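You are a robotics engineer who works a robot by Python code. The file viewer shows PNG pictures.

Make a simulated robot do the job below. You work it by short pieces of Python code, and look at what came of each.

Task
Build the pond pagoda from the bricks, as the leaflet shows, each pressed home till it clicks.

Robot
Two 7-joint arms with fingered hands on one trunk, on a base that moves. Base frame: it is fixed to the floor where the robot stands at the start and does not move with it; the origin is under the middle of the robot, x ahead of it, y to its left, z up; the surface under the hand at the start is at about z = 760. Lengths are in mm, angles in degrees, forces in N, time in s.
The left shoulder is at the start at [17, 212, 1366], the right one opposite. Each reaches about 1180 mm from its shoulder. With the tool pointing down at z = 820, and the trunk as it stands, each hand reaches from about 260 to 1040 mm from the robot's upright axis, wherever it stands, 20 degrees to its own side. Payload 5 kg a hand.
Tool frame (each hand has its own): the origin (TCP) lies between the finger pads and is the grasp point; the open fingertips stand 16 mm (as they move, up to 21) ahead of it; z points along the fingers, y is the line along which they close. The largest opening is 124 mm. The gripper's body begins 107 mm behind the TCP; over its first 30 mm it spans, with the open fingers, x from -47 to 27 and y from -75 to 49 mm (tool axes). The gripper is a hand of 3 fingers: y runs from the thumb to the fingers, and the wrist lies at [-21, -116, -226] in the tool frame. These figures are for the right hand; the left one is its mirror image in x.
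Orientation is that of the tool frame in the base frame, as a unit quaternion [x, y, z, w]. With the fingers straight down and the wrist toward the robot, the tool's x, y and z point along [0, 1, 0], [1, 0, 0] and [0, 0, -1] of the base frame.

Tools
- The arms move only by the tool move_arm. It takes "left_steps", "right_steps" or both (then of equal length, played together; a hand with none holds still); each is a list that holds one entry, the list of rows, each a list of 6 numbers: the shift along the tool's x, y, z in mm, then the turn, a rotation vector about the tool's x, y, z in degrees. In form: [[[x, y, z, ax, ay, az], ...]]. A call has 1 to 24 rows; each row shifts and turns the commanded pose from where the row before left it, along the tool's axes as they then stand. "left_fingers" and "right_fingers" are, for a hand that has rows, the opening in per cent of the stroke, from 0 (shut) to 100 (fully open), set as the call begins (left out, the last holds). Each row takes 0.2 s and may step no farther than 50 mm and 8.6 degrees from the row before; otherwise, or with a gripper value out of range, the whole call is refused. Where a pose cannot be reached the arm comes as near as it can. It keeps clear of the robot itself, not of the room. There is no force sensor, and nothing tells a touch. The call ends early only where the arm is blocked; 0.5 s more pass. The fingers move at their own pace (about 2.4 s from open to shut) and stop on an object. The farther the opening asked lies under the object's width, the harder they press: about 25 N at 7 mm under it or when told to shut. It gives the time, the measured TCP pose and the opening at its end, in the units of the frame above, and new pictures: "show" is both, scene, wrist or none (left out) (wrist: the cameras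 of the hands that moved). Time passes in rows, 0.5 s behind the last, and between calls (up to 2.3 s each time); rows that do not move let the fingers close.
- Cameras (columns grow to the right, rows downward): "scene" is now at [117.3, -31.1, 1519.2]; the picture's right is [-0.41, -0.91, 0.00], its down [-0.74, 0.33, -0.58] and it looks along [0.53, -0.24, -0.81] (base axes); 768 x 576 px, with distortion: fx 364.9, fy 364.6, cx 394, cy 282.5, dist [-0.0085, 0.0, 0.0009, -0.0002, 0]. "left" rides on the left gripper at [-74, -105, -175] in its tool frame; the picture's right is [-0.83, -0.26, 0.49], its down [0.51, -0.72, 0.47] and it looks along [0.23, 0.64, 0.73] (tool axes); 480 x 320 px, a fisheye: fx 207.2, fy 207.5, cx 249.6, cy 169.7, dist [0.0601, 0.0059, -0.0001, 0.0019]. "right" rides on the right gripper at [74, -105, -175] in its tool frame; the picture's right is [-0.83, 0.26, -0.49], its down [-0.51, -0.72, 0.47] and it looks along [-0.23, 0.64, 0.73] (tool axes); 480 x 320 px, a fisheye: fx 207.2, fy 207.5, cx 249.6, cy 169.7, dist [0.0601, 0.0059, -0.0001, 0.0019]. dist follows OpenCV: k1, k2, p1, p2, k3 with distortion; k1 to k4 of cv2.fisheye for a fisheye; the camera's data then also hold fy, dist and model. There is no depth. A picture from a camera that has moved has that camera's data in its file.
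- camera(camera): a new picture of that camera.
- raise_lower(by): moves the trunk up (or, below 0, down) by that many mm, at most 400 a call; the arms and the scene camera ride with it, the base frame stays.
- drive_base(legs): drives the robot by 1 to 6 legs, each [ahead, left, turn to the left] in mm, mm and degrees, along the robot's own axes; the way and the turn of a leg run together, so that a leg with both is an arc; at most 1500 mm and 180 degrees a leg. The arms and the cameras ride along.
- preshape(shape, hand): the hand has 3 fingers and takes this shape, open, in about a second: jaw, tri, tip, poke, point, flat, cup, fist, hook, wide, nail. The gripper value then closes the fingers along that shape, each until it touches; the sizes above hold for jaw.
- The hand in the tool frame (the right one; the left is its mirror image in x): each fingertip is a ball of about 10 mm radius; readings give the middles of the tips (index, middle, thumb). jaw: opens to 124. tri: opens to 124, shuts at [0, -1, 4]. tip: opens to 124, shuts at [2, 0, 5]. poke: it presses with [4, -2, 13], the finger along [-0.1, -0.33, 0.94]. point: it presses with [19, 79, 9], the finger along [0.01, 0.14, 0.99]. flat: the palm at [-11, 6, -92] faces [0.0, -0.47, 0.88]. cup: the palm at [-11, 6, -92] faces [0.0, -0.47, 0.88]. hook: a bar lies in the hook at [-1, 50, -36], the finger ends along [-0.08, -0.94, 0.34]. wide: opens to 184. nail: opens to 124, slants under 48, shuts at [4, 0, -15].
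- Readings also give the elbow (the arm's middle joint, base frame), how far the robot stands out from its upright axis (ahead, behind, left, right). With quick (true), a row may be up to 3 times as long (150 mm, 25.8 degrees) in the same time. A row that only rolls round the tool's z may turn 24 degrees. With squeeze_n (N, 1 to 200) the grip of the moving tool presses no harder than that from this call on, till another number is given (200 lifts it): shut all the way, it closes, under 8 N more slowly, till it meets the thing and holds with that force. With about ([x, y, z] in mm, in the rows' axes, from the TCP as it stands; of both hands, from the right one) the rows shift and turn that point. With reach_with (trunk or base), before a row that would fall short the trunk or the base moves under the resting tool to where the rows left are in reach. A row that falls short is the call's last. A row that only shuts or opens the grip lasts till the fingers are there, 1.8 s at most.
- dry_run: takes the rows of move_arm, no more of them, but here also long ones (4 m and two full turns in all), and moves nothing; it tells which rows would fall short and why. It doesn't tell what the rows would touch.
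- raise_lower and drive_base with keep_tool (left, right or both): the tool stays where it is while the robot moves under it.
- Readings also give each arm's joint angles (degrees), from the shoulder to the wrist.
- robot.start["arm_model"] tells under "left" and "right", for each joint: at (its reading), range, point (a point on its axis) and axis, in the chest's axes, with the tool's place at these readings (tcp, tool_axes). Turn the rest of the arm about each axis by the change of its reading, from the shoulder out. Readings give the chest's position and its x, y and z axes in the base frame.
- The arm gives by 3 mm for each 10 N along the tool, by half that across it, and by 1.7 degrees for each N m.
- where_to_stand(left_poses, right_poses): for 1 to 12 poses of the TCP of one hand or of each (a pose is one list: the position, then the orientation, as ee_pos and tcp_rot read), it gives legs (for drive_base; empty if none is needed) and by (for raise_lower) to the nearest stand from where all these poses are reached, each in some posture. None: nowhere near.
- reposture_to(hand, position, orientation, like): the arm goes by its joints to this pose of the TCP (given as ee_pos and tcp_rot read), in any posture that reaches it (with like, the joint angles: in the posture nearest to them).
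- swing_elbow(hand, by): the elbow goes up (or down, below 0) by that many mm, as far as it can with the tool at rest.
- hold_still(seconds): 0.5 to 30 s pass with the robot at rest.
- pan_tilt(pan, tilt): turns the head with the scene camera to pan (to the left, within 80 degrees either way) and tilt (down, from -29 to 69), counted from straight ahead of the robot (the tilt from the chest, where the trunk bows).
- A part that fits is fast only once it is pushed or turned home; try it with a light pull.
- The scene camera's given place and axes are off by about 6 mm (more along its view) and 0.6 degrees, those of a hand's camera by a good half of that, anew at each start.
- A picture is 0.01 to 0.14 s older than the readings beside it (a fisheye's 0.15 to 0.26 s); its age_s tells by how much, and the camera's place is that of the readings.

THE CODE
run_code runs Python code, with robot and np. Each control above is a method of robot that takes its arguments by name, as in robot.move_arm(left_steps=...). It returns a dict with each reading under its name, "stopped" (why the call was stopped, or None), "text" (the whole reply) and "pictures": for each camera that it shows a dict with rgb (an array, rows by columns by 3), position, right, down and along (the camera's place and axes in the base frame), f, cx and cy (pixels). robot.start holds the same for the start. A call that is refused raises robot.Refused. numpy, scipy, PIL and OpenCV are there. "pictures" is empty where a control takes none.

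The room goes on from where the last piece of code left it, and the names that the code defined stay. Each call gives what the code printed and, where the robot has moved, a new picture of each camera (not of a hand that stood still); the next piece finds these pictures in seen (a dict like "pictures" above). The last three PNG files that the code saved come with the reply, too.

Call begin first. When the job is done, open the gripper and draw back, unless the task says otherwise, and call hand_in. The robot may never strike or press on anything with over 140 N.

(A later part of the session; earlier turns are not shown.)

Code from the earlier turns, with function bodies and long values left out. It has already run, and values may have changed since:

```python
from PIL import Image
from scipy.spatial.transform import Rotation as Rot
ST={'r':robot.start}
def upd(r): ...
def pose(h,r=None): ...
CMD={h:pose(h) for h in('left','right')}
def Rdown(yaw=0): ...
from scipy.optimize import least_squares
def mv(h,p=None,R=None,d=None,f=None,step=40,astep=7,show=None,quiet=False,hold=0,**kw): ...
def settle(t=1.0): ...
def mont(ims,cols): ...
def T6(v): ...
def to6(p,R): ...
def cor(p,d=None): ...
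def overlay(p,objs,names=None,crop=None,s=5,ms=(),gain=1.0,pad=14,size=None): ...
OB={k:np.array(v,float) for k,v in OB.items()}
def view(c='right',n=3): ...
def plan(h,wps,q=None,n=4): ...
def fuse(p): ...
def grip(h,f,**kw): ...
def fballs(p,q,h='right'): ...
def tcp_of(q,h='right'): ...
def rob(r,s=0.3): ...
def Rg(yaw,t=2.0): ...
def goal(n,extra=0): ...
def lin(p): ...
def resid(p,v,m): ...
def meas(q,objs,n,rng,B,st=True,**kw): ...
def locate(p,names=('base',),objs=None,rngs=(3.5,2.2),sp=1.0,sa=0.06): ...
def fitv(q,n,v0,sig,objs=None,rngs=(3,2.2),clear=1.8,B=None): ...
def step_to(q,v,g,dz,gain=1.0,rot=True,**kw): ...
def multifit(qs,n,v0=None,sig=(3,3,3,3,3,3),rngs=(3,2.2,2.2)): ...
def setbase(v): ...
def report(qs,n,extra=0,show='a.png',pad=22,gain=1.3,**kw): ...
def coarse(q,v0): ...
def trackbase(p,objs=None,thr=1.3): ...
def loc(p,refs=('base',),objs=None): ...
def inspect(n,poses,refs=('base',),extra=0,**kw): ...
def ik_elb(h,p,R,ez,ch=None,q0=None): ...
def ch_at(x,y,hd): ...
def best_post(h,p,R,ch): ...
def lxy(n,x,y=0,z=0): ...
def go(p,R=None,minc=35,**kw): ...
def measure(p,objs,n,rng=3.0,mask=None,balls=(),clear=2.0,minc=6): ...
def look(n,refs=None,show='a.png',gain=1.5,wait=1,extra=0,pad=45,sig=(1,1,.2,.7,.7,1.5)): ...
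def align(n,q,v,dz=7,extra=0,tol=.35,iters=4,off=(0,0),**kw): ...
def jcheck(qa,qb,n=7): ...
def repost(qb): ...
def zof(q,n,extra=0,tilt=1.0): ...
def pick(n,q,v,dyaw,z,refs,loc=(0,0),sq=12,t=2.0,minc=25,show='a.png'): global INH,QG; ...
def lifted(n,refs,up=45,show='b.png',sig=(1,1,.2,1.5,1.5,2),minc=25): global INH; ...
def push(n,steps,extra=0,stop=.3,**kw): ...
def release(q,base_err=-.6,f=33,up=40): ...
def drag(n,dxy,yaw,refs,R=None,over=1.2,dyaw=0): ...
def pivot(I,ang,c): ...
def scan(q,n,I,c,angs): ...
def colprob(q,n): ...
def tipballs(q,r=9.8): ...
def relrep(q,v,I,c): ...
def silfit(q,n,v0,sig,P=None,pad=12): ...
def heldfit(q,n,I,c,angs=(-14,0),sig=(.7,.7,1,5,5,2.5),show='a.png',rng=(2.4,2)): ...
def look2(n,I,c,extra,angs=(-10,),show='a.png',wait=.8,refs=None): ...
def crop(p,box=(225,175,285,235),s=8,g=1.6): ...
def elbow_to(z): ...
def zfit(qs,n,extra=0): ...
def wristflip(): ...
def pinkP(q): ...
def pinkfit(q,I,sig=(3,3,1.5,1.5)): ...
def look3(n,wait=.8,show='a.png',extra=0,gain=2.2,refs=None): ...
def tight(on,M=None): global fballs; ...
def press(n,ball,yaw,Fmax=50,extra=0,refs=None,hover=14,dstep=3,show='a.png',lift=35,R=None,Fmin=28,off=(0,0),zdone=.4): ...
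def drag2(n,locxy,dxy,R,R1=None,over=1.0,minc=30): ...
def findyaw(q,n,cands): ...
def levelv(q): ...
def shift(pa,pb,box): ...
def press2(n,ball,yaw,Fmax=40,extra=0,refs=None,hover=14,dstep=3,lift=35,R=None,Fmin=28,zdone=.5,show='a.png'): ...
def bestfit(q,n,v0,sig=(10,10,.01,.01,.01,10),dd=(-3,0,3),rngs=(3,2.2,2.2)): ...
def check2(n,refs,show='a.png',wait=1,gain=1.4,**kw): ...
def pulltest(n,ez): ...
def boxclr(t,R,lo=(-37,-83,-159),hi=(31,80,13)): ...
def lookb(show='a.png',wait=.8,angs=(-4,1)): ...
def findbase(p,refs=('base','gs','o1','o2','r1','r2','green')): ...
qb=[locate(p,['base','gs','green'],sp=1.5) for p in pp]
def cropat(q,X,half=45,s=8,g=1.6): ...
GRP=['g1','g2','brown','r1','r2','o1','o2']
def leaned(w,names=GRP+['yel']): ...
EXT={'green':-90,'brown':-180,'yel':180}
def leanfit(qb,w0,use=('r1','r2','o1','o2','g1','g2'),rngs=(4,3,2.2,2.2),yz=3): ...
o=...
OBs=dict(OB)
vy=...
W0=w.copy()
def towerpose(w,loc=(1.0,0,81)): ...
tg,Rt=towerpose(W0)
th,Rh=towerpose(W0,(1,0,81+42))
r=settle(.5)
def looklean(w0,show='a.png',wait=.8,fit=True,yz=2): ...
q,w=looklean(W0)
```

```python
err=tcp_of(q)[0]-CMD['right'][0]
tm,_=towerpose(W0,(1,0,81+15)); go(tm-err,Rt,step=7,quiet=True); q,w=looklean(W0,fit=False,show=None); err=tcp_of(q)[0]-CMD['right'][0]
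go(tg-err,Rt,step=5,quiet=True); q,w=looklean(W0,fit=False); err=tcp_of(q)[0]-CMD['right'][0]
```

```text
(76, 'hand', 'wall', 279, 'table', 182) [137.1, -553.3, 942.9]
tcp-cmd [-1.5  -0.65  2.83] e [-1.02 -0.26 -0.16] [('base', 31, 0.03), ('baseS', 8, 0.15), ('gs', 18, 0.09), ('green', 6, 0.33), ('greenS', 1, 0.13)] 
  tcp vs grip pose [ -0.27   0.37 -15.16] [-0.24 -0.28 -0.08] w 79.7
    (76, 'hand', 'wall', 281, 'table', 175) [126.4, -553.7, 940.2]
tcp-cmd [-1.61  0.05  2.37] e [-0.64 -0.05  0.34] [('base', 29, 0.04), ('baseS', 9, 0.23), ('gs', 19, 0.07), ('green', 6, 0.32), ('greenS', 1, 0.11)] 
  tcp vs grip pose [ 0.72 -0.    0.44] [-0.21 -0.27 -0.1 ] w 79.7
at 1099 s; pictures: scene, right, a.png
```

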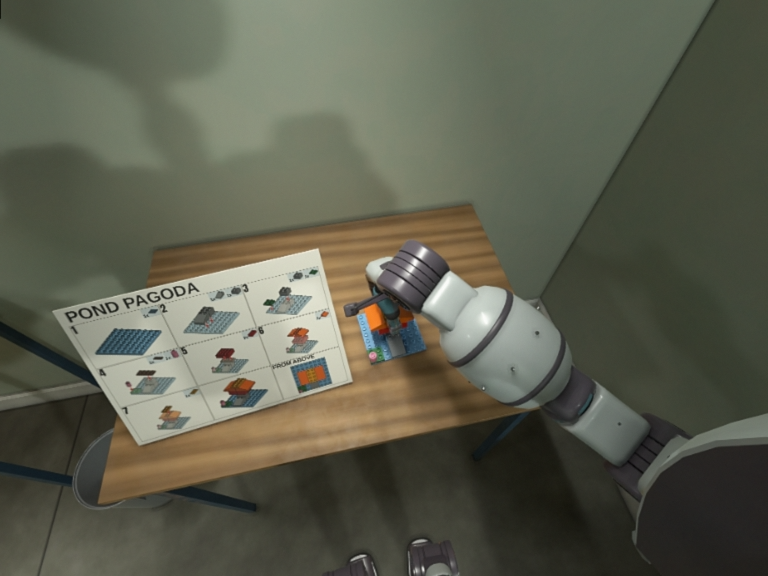

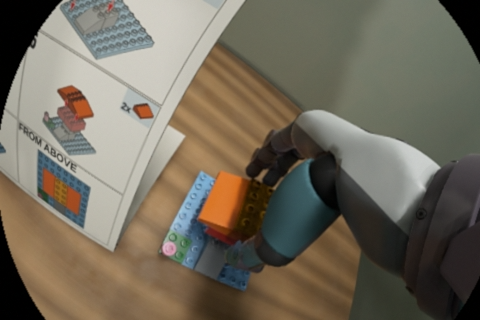

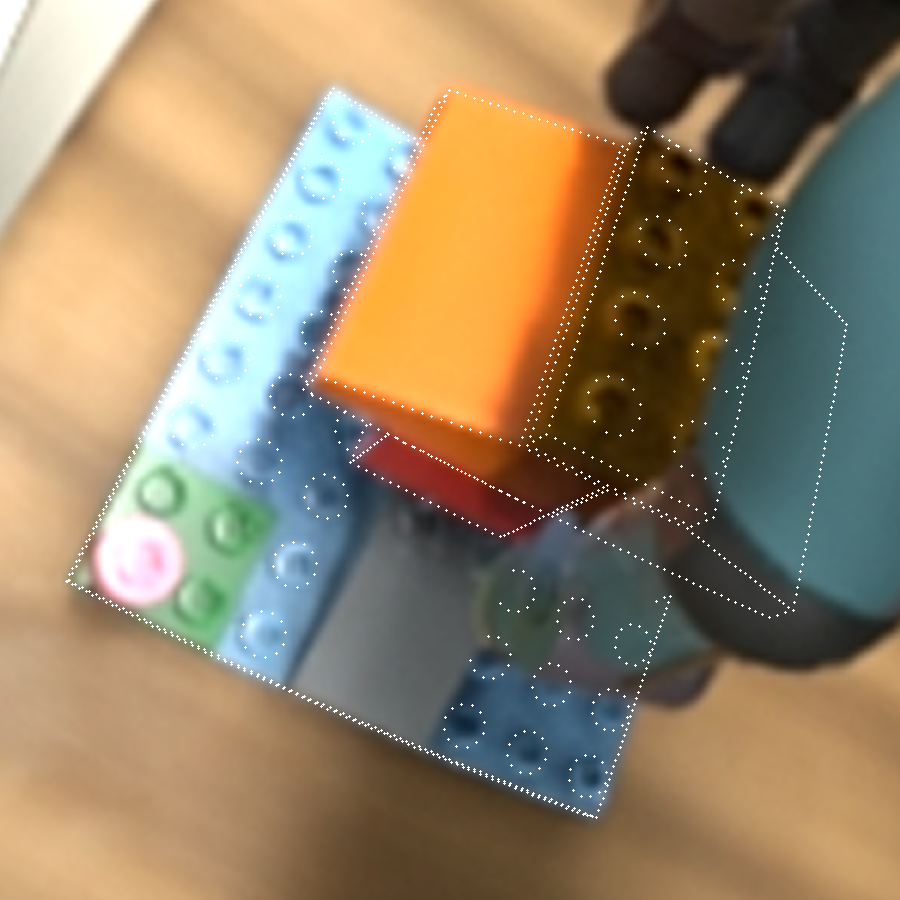

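```python
r=grip('right',0,squeeze_n=6); r=settle(1.5); print(r['right_width'],r['right_fingertips'])
r=grip('right',0,squeeze_n=25); r=settle(.8); print(r['right_width'],r['right_fingertips'])
q,w=looklean(W0,fit=False,show='b.png')
c0,R0c=CMD['right']; p0_,R0_=towerpose(W0)
def swing(s,down):
    p1,R1=towerpose(W0*(1-s)); mv('right',c0+(p1-p0_)+[0,0,-down],R1*R0_.inv()*R0c,step=1.5,astep=.8,quiet=True)
    q,w=looklean(W0*(1-s),fit=False); e=tcp_of(q)[0]-CMD['right'][0]-err; print('   s',s,'force',e*[6.7,6.7,3.33]); return q
q=swing(.33,1.5)
```

```text
58.1 [[12.0, 38.6, 5.0], [-11.8, 39.7, 4.7], [0.6, -40.3, 3.8]]
54.7 [[12.5, 36.2, 4.7], [-12.8, 36.9, 4.6], [-0.1, -40.2, 4.8]]
tcp-cmd [-1.1   0.37  2.49] e [-0.26  0.25  0.29] [('base', 35, 0.06), ('baseS', 11, 0.18), ('gs', 20, 0.08), ('green', 6, 0.27), ('greenS', 1, 0.27)] 
  tcp vs grip pose [0.98 0.53 0.27] [-0.23 -0.26 -0.1 ] w 54.7
tcp-cmd [-0.18  1.12  3.94] e [0.03 0.47 0.12] [('base', 36, 0.08), ('baseS', 9, 0.18), ('gs', 18, 0.06), ('green', 6, 0.25), ('greenS', 1, 0.16)] 
  tcp vs grip pose [1.65 1.5  0.29] [ 0.22 -0.1   0.09] w 54.7
   s 0.33 force [9.58 7.18 5.22]
at 1106 s; pictures: scene, right, b.png, a.png
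```

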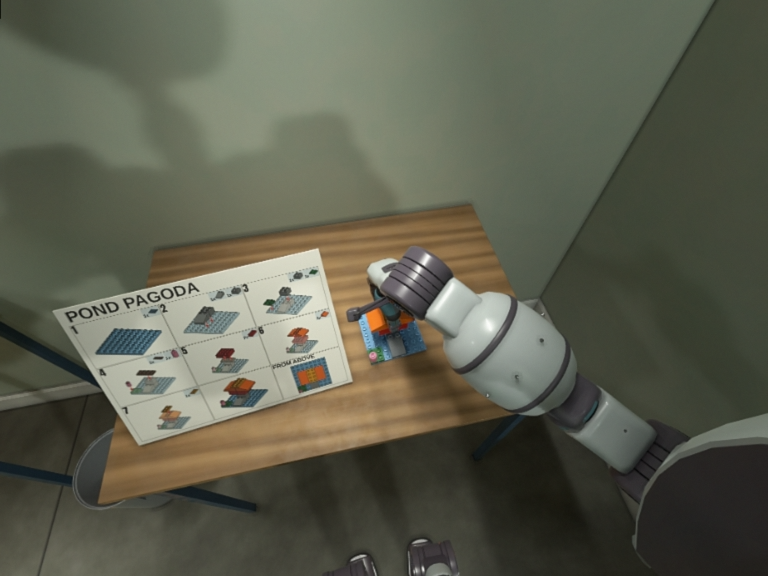

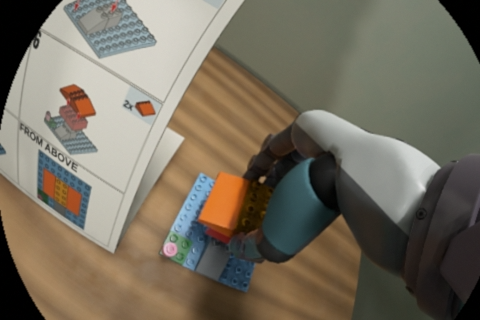

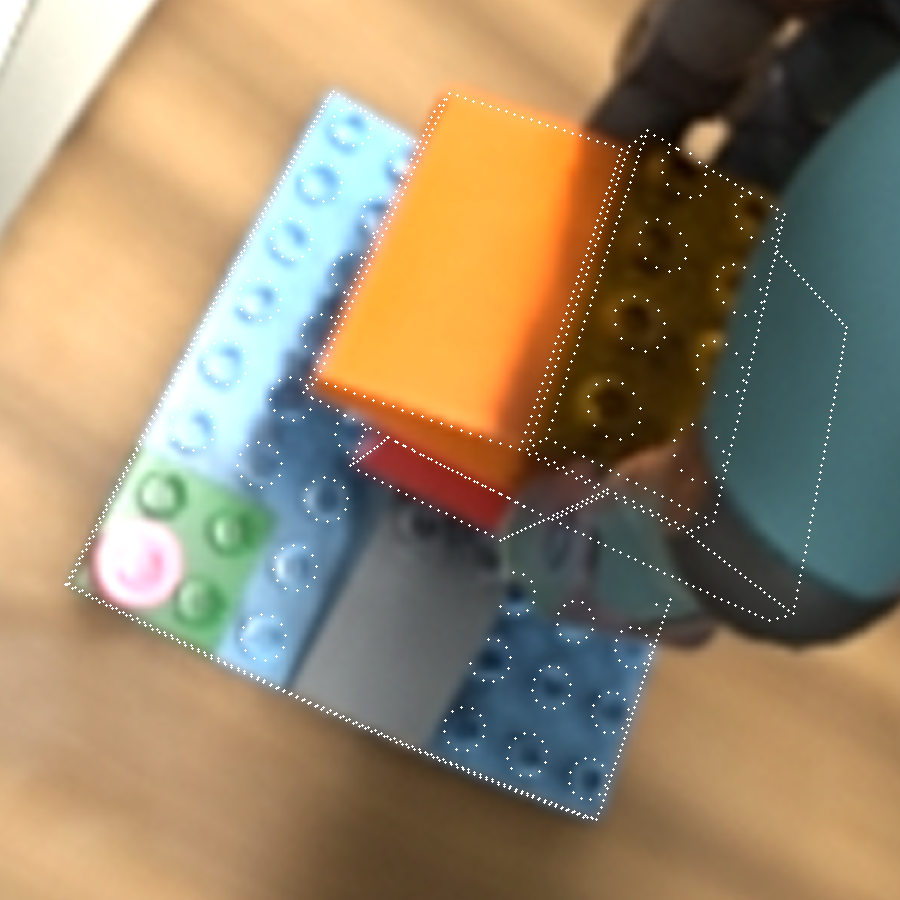

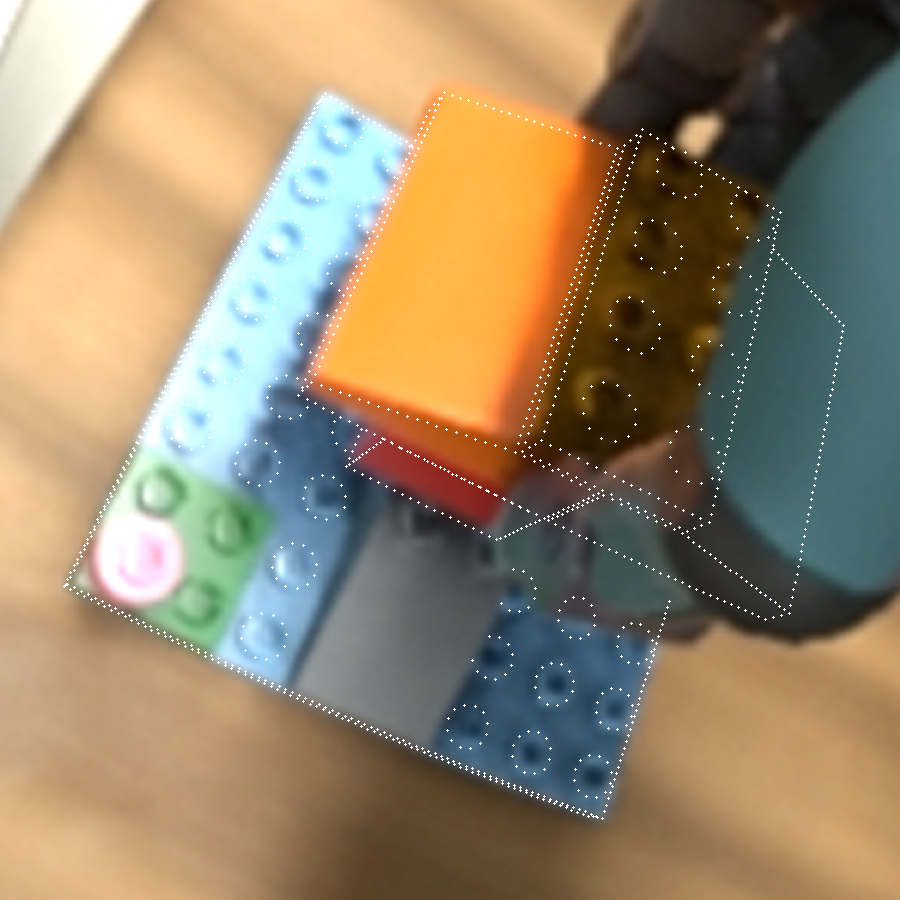

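```python
q=swing(.66,3)
Image.open('a.png').save('b.png')
q=swing(1.0,4.5)
```

```text
tcp-cmd [-0.46  1.47  5.18] e [0.9  0.59 0.24] [('base', 34, 0.08), ('baseS', 11, 0.16), ('gs', 20, 0.1), ('green', 4, 0.42), ('greenS', 1, 0.02)] 
  tcp vs grip pose [2.02 1.24 0.62] [ 0.12 -0.43 -0.24] w 54.9
   s 0.66 force [7.72 9.51 9.36]
tcp-cmd [-0.98  1.48  6.16] e [ 0.27  0.19 -0.19] [('base', 37, 0.11), ('baseS', 12, 0.16), ('gs', 18, 0.09), ('green', 4, 0.33), ('greenS', 1, 0.01)] 
  tcp vs grip pose [2.07 0.67 1.2 ] [-0.24 -0.4  -0.06] w 54.9
   s 1.0 force [ 4.19  9.58 12.62]
at 1110 s; pictures: scene, right, b.png, a.png
```

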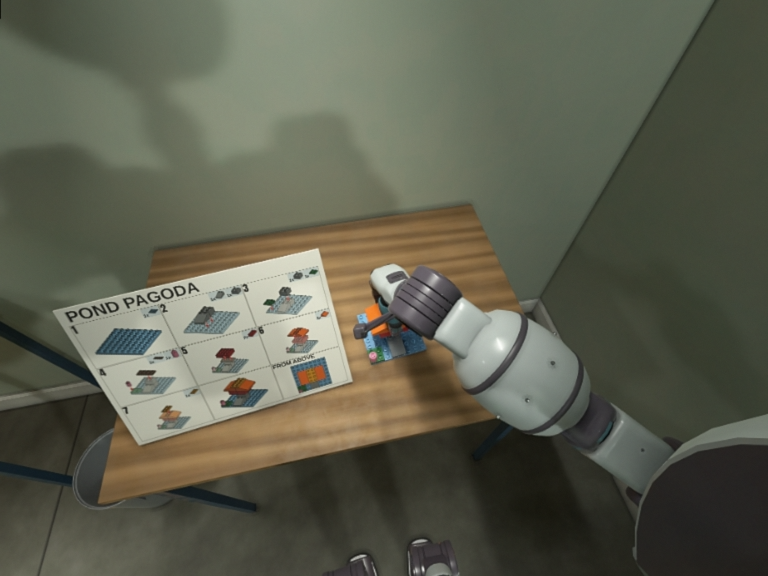

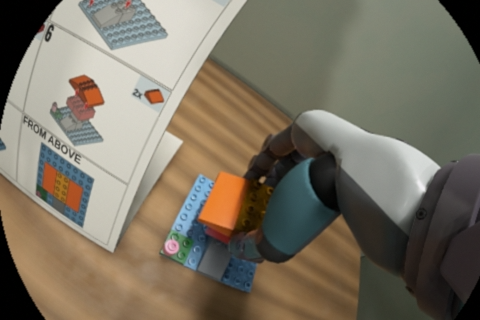

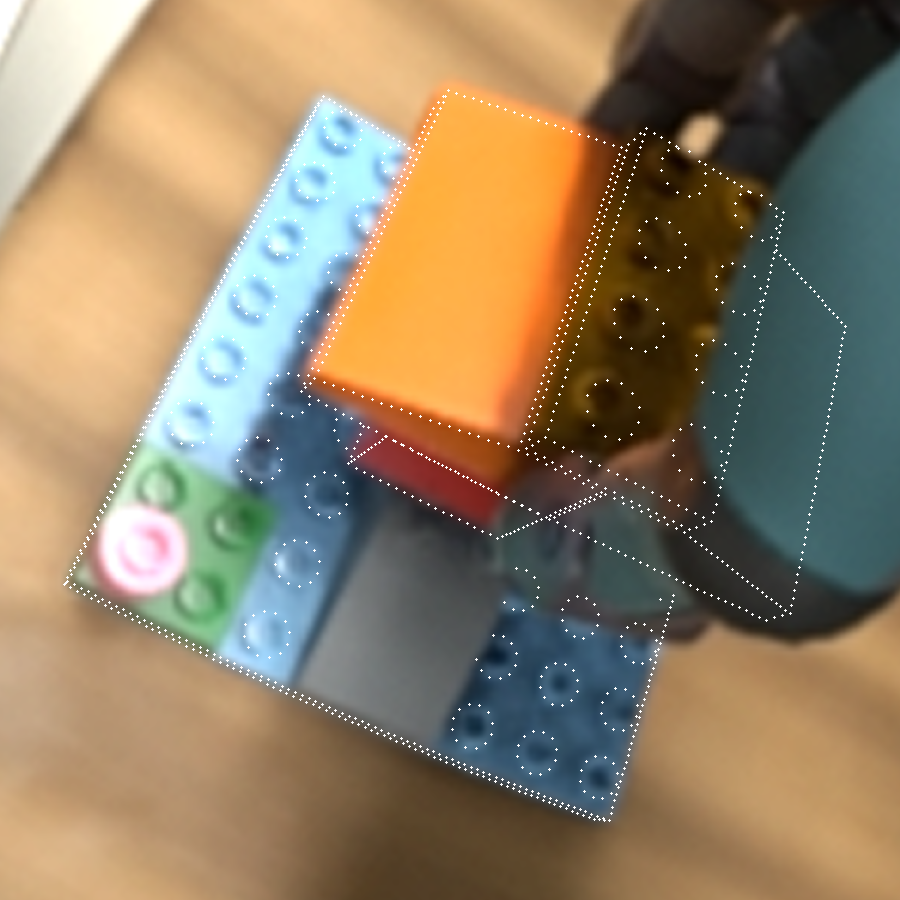

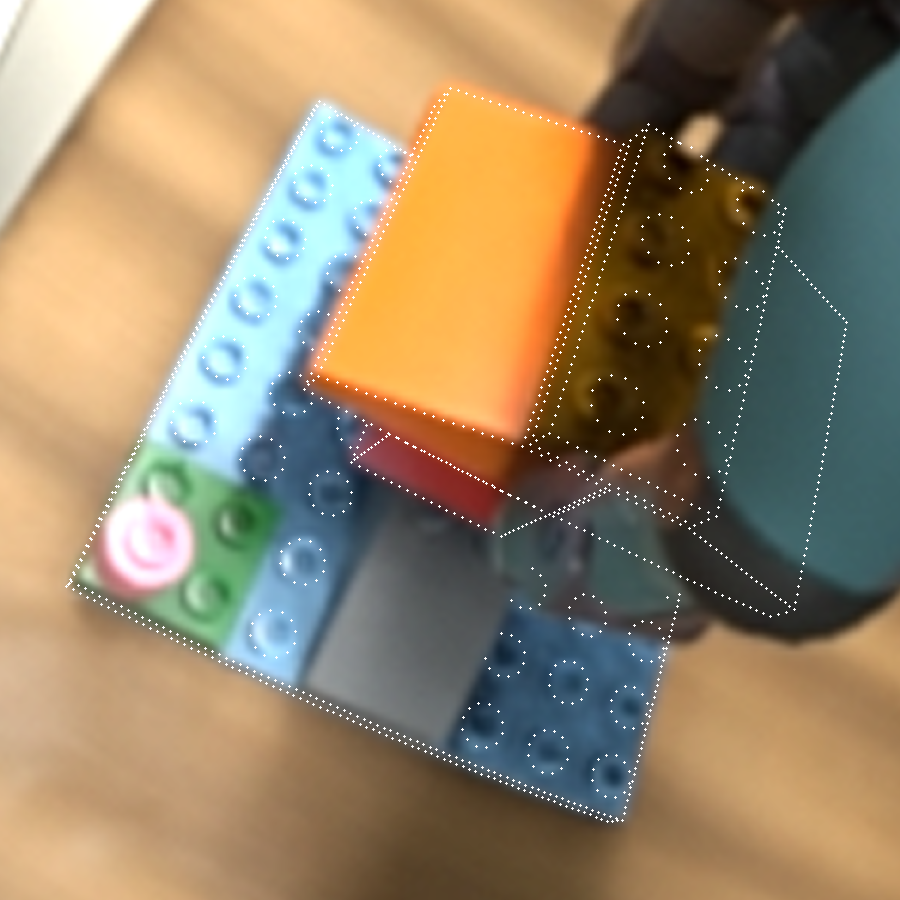

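```python
for dd_ in ([0,-.6,-2],[0,0,-2],[0,0,-1.5]):
    mv('right',d=dd_,step=2,quiet=True); q,w=looklean(W0*0,fit=True); e=tcp_of(q)[0]-CMD['right'][0]-err; tp,Rp=towerpose(W0*0); print('   force',e*[6.7,6.7,3.33],'tcp vs home grip',tcp_of(q)[0]-tp)
```

```text
lean [-0.49  0.    0.92 -0.25  0.27 -0.21] n 59 med 0.04
tcp-cmd [-0.92  1.37  7.5 ] e [0.51 0.02 0.28] [('base', 37, 0.09), ('baseS', 12, 0.14), ('gs', 18, 0.15), ('green', 4, 0.31), ('greenS', 1, 0.1)] 
  tcp vs grip pose [1.02 0.73 2.77] [-0.54 -0.02 -0.14] w 54.7
   force [ 4.63  8.85 17.06] tcp vs home grip [ 0.58  1.42 -1.84]
lean [-0.5  -0.15  1.   -0.38  0.3  -0.23] n 59 med 0.05
tcp-cmd [-0.81  1.41  9.22] e [0.64 0.05 0.29] [('base', 37, 0.09), ('baseS', 10, 0.09), ('gs', 18, 0.12), ('green', 4, 0.34), ('greenS', 1, 0.03)] 
  tcp vs grip pose [1.04 0.8  3.12] [-0.6   0.12 -0.15] w 54.7
   force [ 5.36  9.15 22.81] tcp vs home grip [ 0.69  1.46 -2.11]
lean [-0.29  0.01  0.78 -0.24  0.21 -0.14] n 60 med 0.05
tcp-cmd [-0.74  1.56 10.56] e [0.51 0.05 0.33] [('base', 37, 0.11), ('baseS', 12, 0.17), ('gs', 18, 0.12), ('green', 4, 0.32), ('greenS', 1, 0.13)] 
  tcp vs grip pose [1.21 0.8  3.07] [-0.52 -0.02 -0.04] w 54.9
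   force [ 5.81 10.13 27.27] tcp vs home grip [ 0.76  1.61 -2.27]
at 1114 s; pictures: scene, a.png
```

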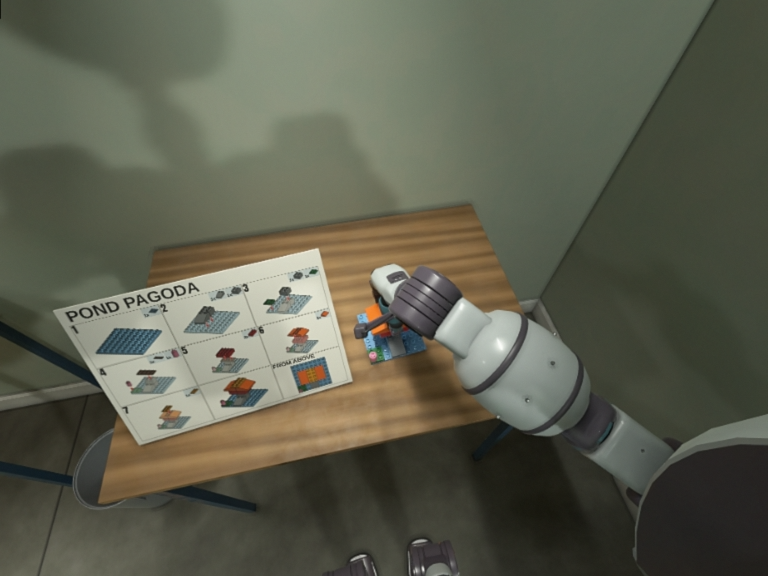

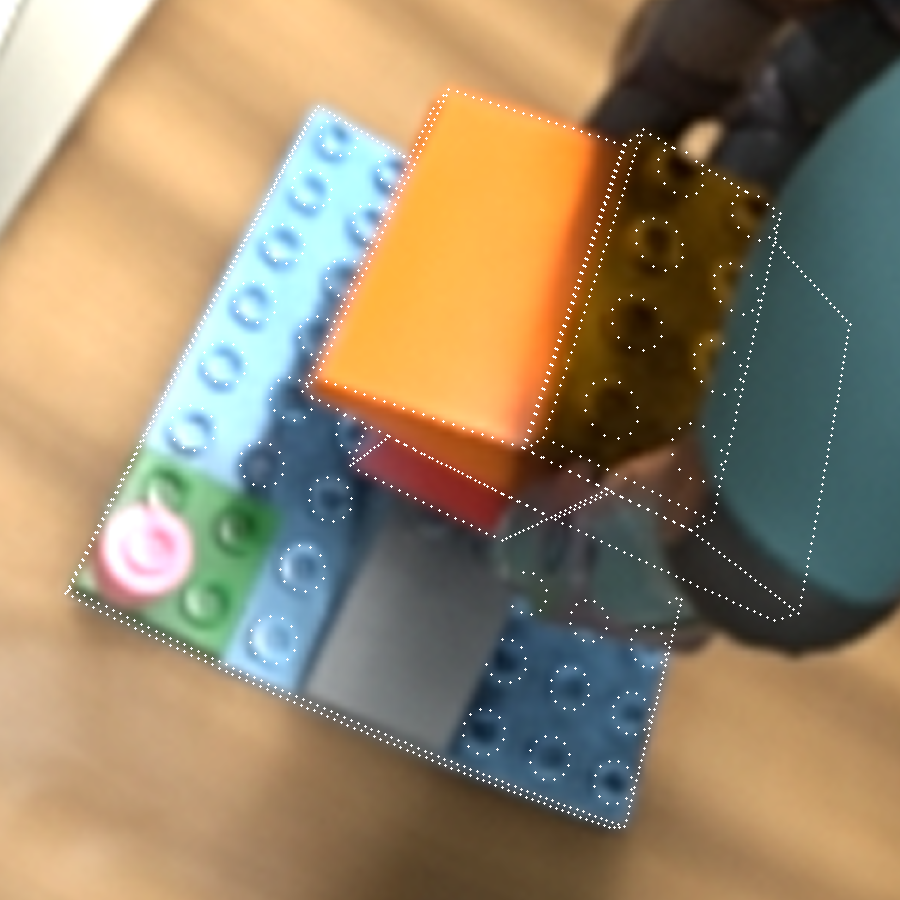

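```python
mv('right',d=[0,0,-2.2],step=2,quiet=True); q,w=looklean(W0*0,fit=False,show=None); e=tcp_of(q)[0]-CMD['right'][0]-err; print('   force',e*[6.7,6.7,3.33],'tcp vs home grip',tcp_of(q)[0]-tp)
mv('right',d=[0,0,e[2]-.3],step=2,quiet=True,hold=2); settle(.6); ps=[view()]
mv('right',d=[0,0,4],step=1.5,quiet=True,hold=2); settle(.6); ps.append(view())
mv('right',d=[0,0,-5],step=1.5,quiet=True,hold=2); settle(.6); ps.append(view())
for p in ps:
    q=cor(fuse(p)); lin(q); t,R=tcp_of(q)
    vb,ms,st=fitv(q,'base',OB['base'],(4,4,4,3,3,3),rngs=(3.4,2.6,2.2)); print('tcp',t,'base',vb-OB['base'],st)
for nm,b in dict(base=(183,178,208,215),green=(160,228,195,262),corner=(222,268,255,295),roof=(200,170,245,225),leaflet=(30,140,90,230)).items(): print(nm,shift(ps[0],ps[1],b),shift(ps[0],ps[2],b))
```

```text
tcp-cmd [-0.87  1.67 12.75] e [0.77 0.64 0.22] [('base', 36, 0.11), ('baseS', 10, 0.16), ('gs', 18, 0.12), ('green', 4, 0.33), ('greenS', 1, 0.09)] 
  tcp vs grip pose [1.66 0.7  2.31] [-0.37 -0.32  0.15] w 54.9
   force [ 4.95 10.88 34.54] tcp vs home grip [ 0.63  1.72 -2.29]
tcp [ 507.03 -235.17  846.87] base [-0.46 -0.71  0.5   0.02  0.44 -0.04] [('E', 37, 0.1), ('S', 10, 0.12)]
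tcp [ 506.21 -234.5   850.98] base [-0.83 -0.56  4.31  0.    0.52  0.39] [('E', 38, 0.09), ('S', 13, 0.11)]
tcp [ 506.42 -235.35  848.22] base [-0.91 -1.    2.08 -0.05  0.55  0.38] [('E', 38, 0.1), ('S', 10, 0.08)]
base [0.2  0.27] [0.01 0.07]
green [0.28 0.15] [0.16 0.08]
corner [0.36 0.02] [ 0.18 -0.01]
roof [0.03 0.2 ] [0.02 0.11]
leaflet [1.42 1.3 ] [ 0.43 -0.12]
at 1123 s; pictures: scene
```

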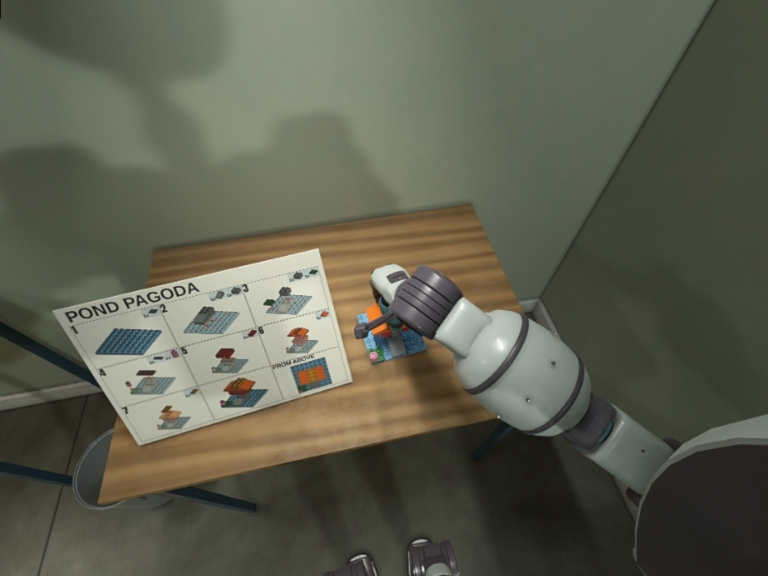

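```python
mv('right',d=[0,0,-2.3],step=1.2,quiet=True,hold=2); settle(.5); print(pose('right')[0])
grip('right',64); settle(.5); print(ST['r']['right_width']); mv('right',d=[0,0,14],step=3,quiet=True); mv('right',d=[0,0,42],step=10,quiet=True)
go([500,-340,905],Rg(15),step=25,quiet=True)
grip('right',0,squeeze_n=25)
VP=[([425,-345,850],Rg(15)),([400,-350,805],Rg(15)),([430,-400,805],Rg(45)),([490,-395,805],Rg(72))]
def survey(VP,yz=2):
    pp=[]
    for P_,R_ in VP:
        mv('right',P_,R_,quiet=True,step=20); settle(1); pp.append(view())
    findbase(pp[0]); qb=[locate(p,['base','gs','green'],sp=1.5) for p in pp]; print([q['e'][:3] for q in qb])
    w,o=leanfit(qb,np.zeros(6),rngs=(3,2.2,2.2),yz=yz)
    qb=[locate(p,['base','gs','green','r1','r2','o1','o2'],sp=1.5) for p in pp]
    return pp,qb,w
pp,qb,w=survey(VP)
zfit(qb,'yel',180)
for z0 in(0,3):
    vy,M=multifit(qb,'yel',v0=goal('yel',180)+[0,0,z0,0,0,0],sig=(.7,.7,3,3,3,1),rngs=(2.4,2.2,2.2)); print(vy-goal('yel',180),[(len(m['w']),round(float(np.median(np.abs(resid(q,vy,m)))),2)) for q,m in M])
Image.fromarray(mont([cropat(q,lxy('base',0,0,55),half=50,s=7,g=1.5) for q in qb],2)).save('b.png')
Image.fromarray(mont([overlay(q,{**OB,'yel':goal('yel',180)},['g1','g2','r1','o1','yel'],size=700,pad=8,gain=1.4) for q in qb],2)).save('a.png')
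```

```text
[ 506.2 -234.2  848. ]
78.0
    (181, 'fing', 'wall', 244, 'table', 237) [70.6, -681.1, 1014.0]
base [ 505.93 -236.68  761.51    0.      0.      5.46] [ 0.74 -0.63  0.    0.    0.    0.34] 59.717783714339305 [('E', 23, 0.05), ('S', 20, 0.18)]
[array([-0.13,  0.11,  0.09]), array([-0.62,  0.71, -0.46]), array([ 0.2 ,  0.33, -0.18]), array([-0.79,  0.24, -0.42])]
lean [ 0.01 -0.02  0.2  -0.19 -0.02 -0.11] n 503 med 0.09
   yel z over home 1.13 [(17, 0.15), (8, 0.28)]
   yel z over home 1.1 [(14, 0.15), (8, 0.39)]
   yel z over home 1.17 [(14, 0.22), (8, 0.22)]
   yel z over home 1.5 [(8, 0.36), (8, 0.17)]
[ 0.08  0.16  1.07  3.49 -0.18  0.18] [(19, 0.15), (8, 0.09), (15, 0.08), (8, 0.12), (12, 0.08), (8, 0.07), (12, 0.11), (8, 0.29)]
[ 0.    0.16  1.09  3.49 -0.19  0.31] [(19, 0.15), (8, 0.12), (15, 0.06), (8, 0.15), (12, 0.08), (8, 0.06), (12, 0.11), (8, 0.23)]
at 1143 s; pictures: scene, right, b.png, a.png
```

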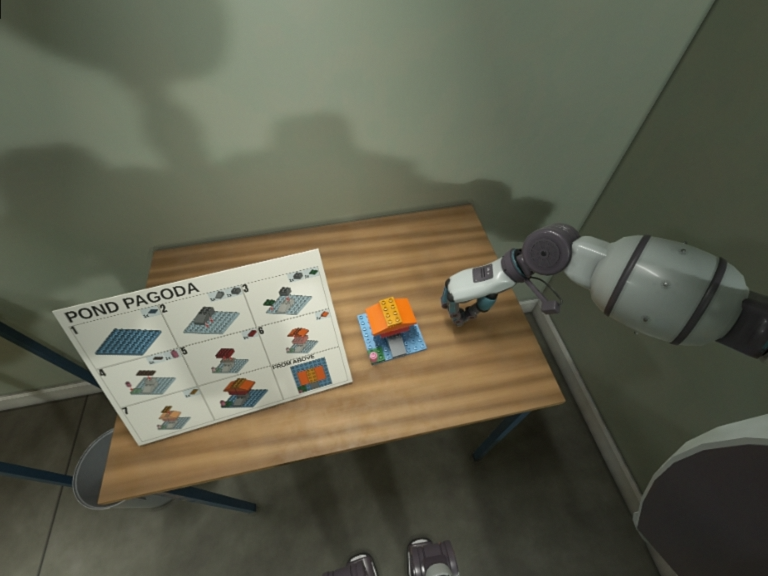

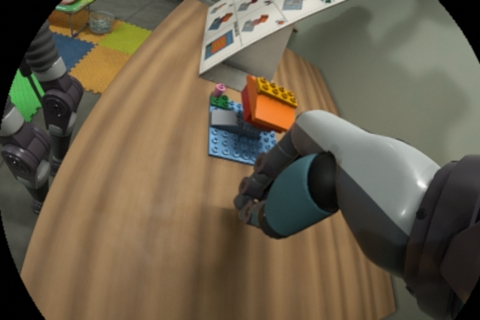

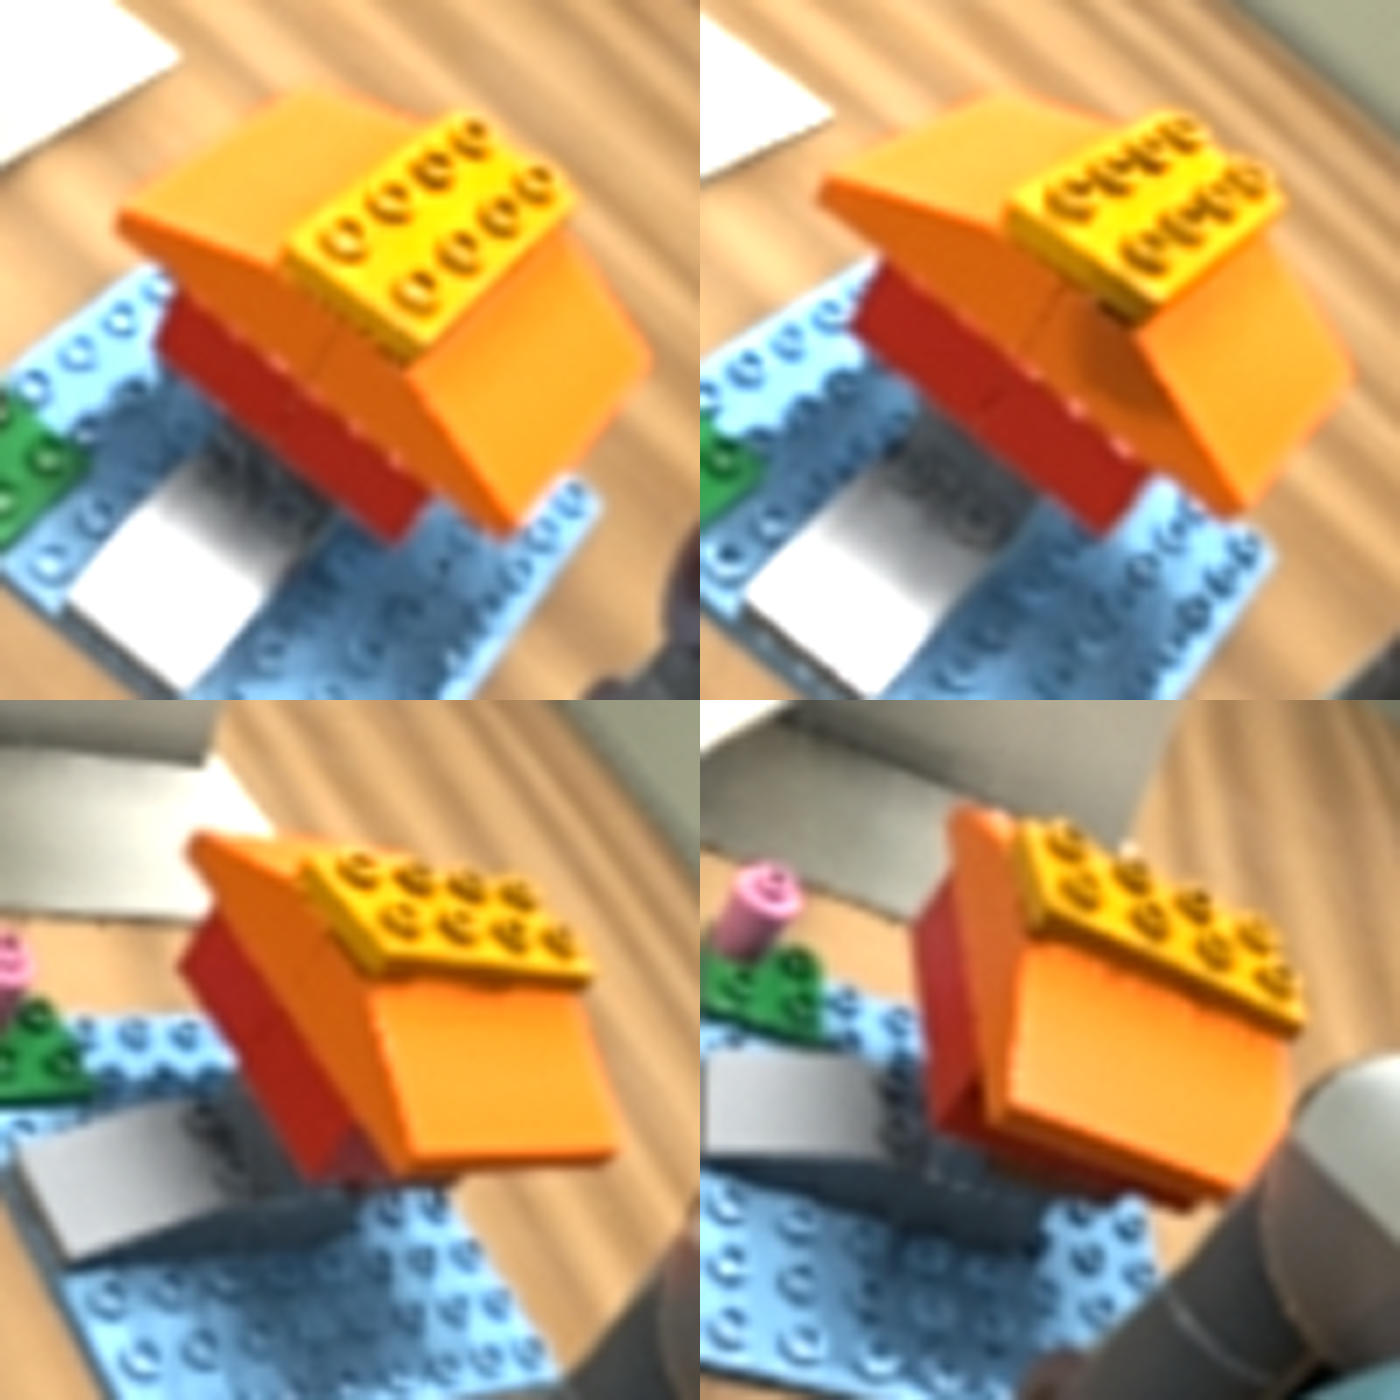

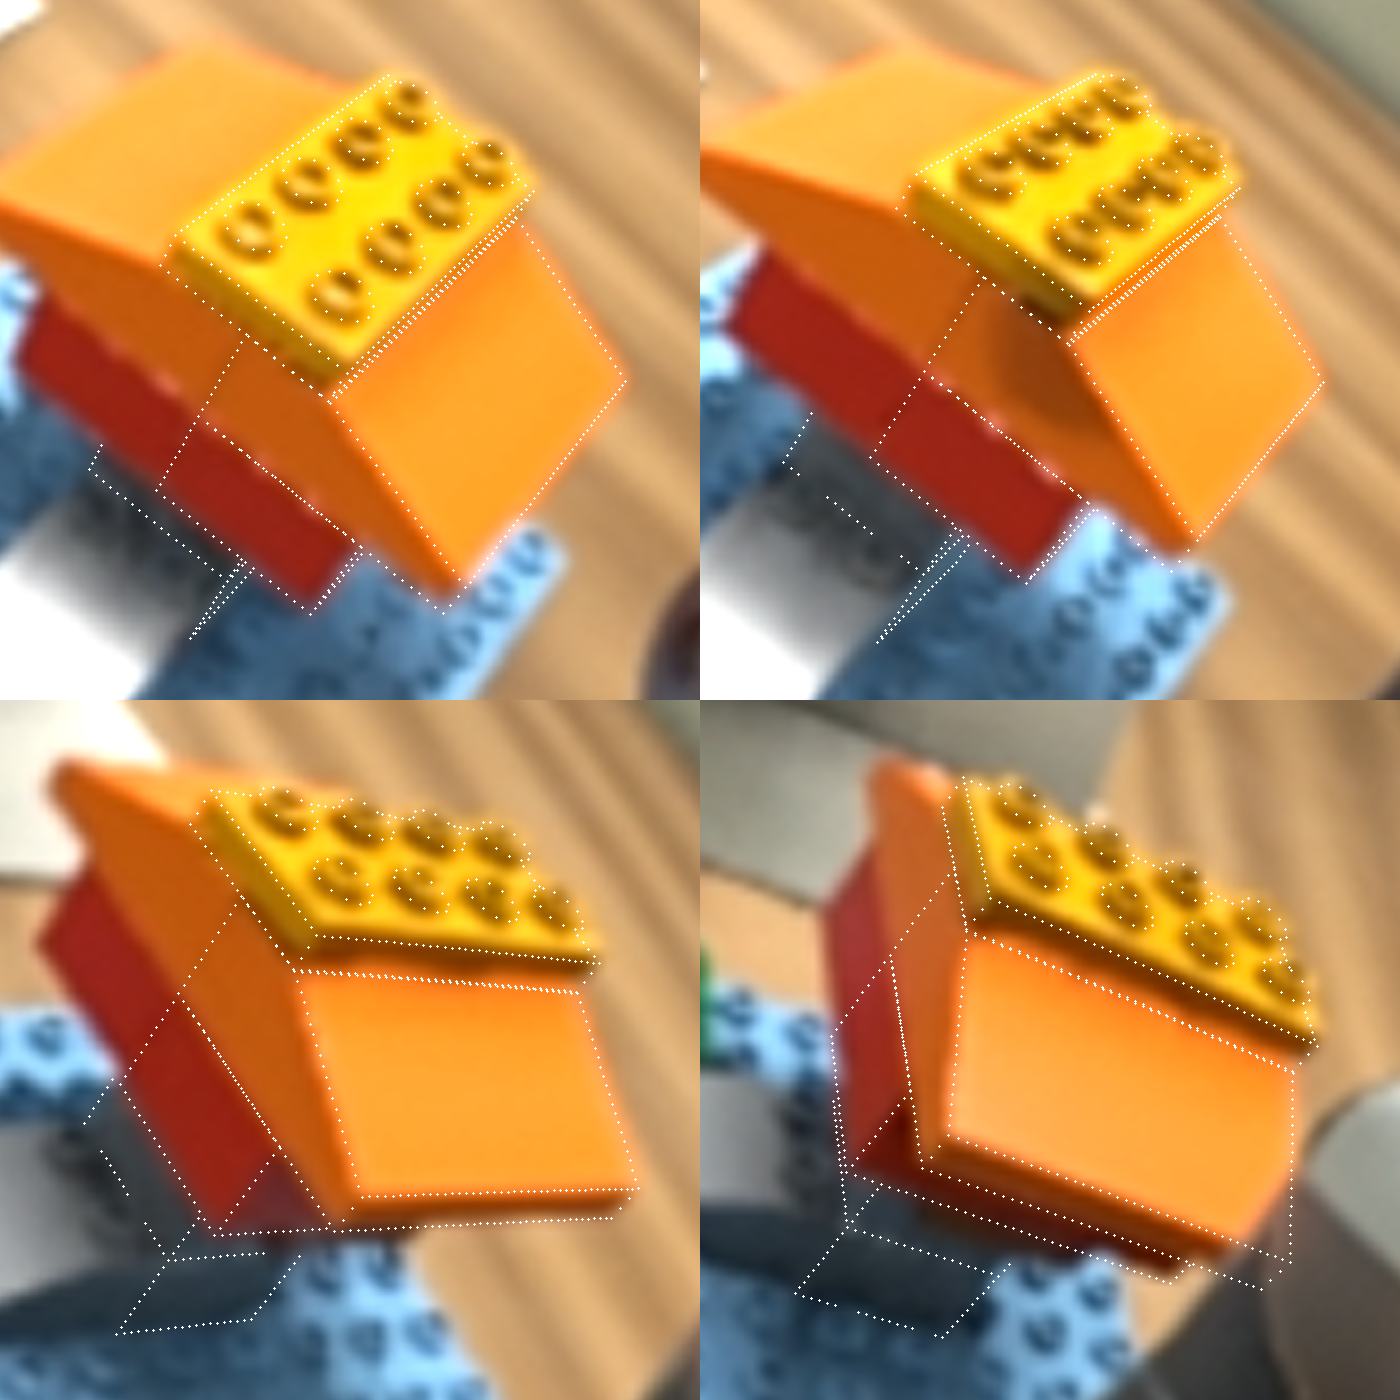

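```python
n='yel'; ex=180; OB[n]=vy.copy()
r=settle(.5); tips=np.array(r['right_fingertips']); print(tips)
TM=(tips[0]+tips[1])/2
R=Rdown(OB['base'][5]+90); aim=lambda z: lxy('base',0,-7.7,0)*[1,1,0]+[0,0,z]-R.apply(TM)*[1,1,0]
go([500,-380,905],Rdown(80),step=25,quiet=True)
go(aim(905)+[0,-30,0],R,step=20,quiet=True,minc=10)
go(aim(886),R,step=10,quiet=True,minc=5)
def lookp(show=None,wait=.7):
    settle(wait); p=view(); q=locate(p,['base','gs','green','o1','r1','o2'],sp=1.5); t,Rm=tcp_of(q); tips=np.array(p['r']['right_fingertips'])
    print('tcp-aim',t-aim(0),'tcp-cmd',t-CMD['right'][0],'e',q['e'][:3],[s for s in q['stat'] if s[0] in('base','baseS','o1','o2')],'\n    tips',tips.tolist())
    if show: Image.fromarray(overlay(q,OB,['base','o1','yel'],size=800,pad=10,gain=1.3)).save(show)
    return q
q=lookp('a.png',1)
```

```text
[[ 12.4   3.5   5.1]
 [-11.6   3.    3.5]
 [  0.9  -5.1   1.8]]
    (162, 'fing', 'wall', 160, 'table', 302) [151.2, -764.3, 1150.8]
    (59, 'fing', 'wall', 225, 'table', 263) [221.0, -699.3, 1104.0]
    (26, 'fing', 'wall', 246, 'table', 245) [234.5, -681.0, 1082.5]
tcp-aim [  0.5    1.53 889.24] tcp-cmd [0.5  1.53 3.24] e [ 0.47 -0.15  0.15] [('base', 46, 0.13), ('baseS', 16, 0.22), ('o1', 38, 0.15), ('o2', 19, 0.11)] 
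    tips [[12.4, 3.5, 5.1], [-11.6, 3.0, 3.5], [0.9, -5.1, 1.8]]
at 1149 s; pictures: scene, right, a.png
```

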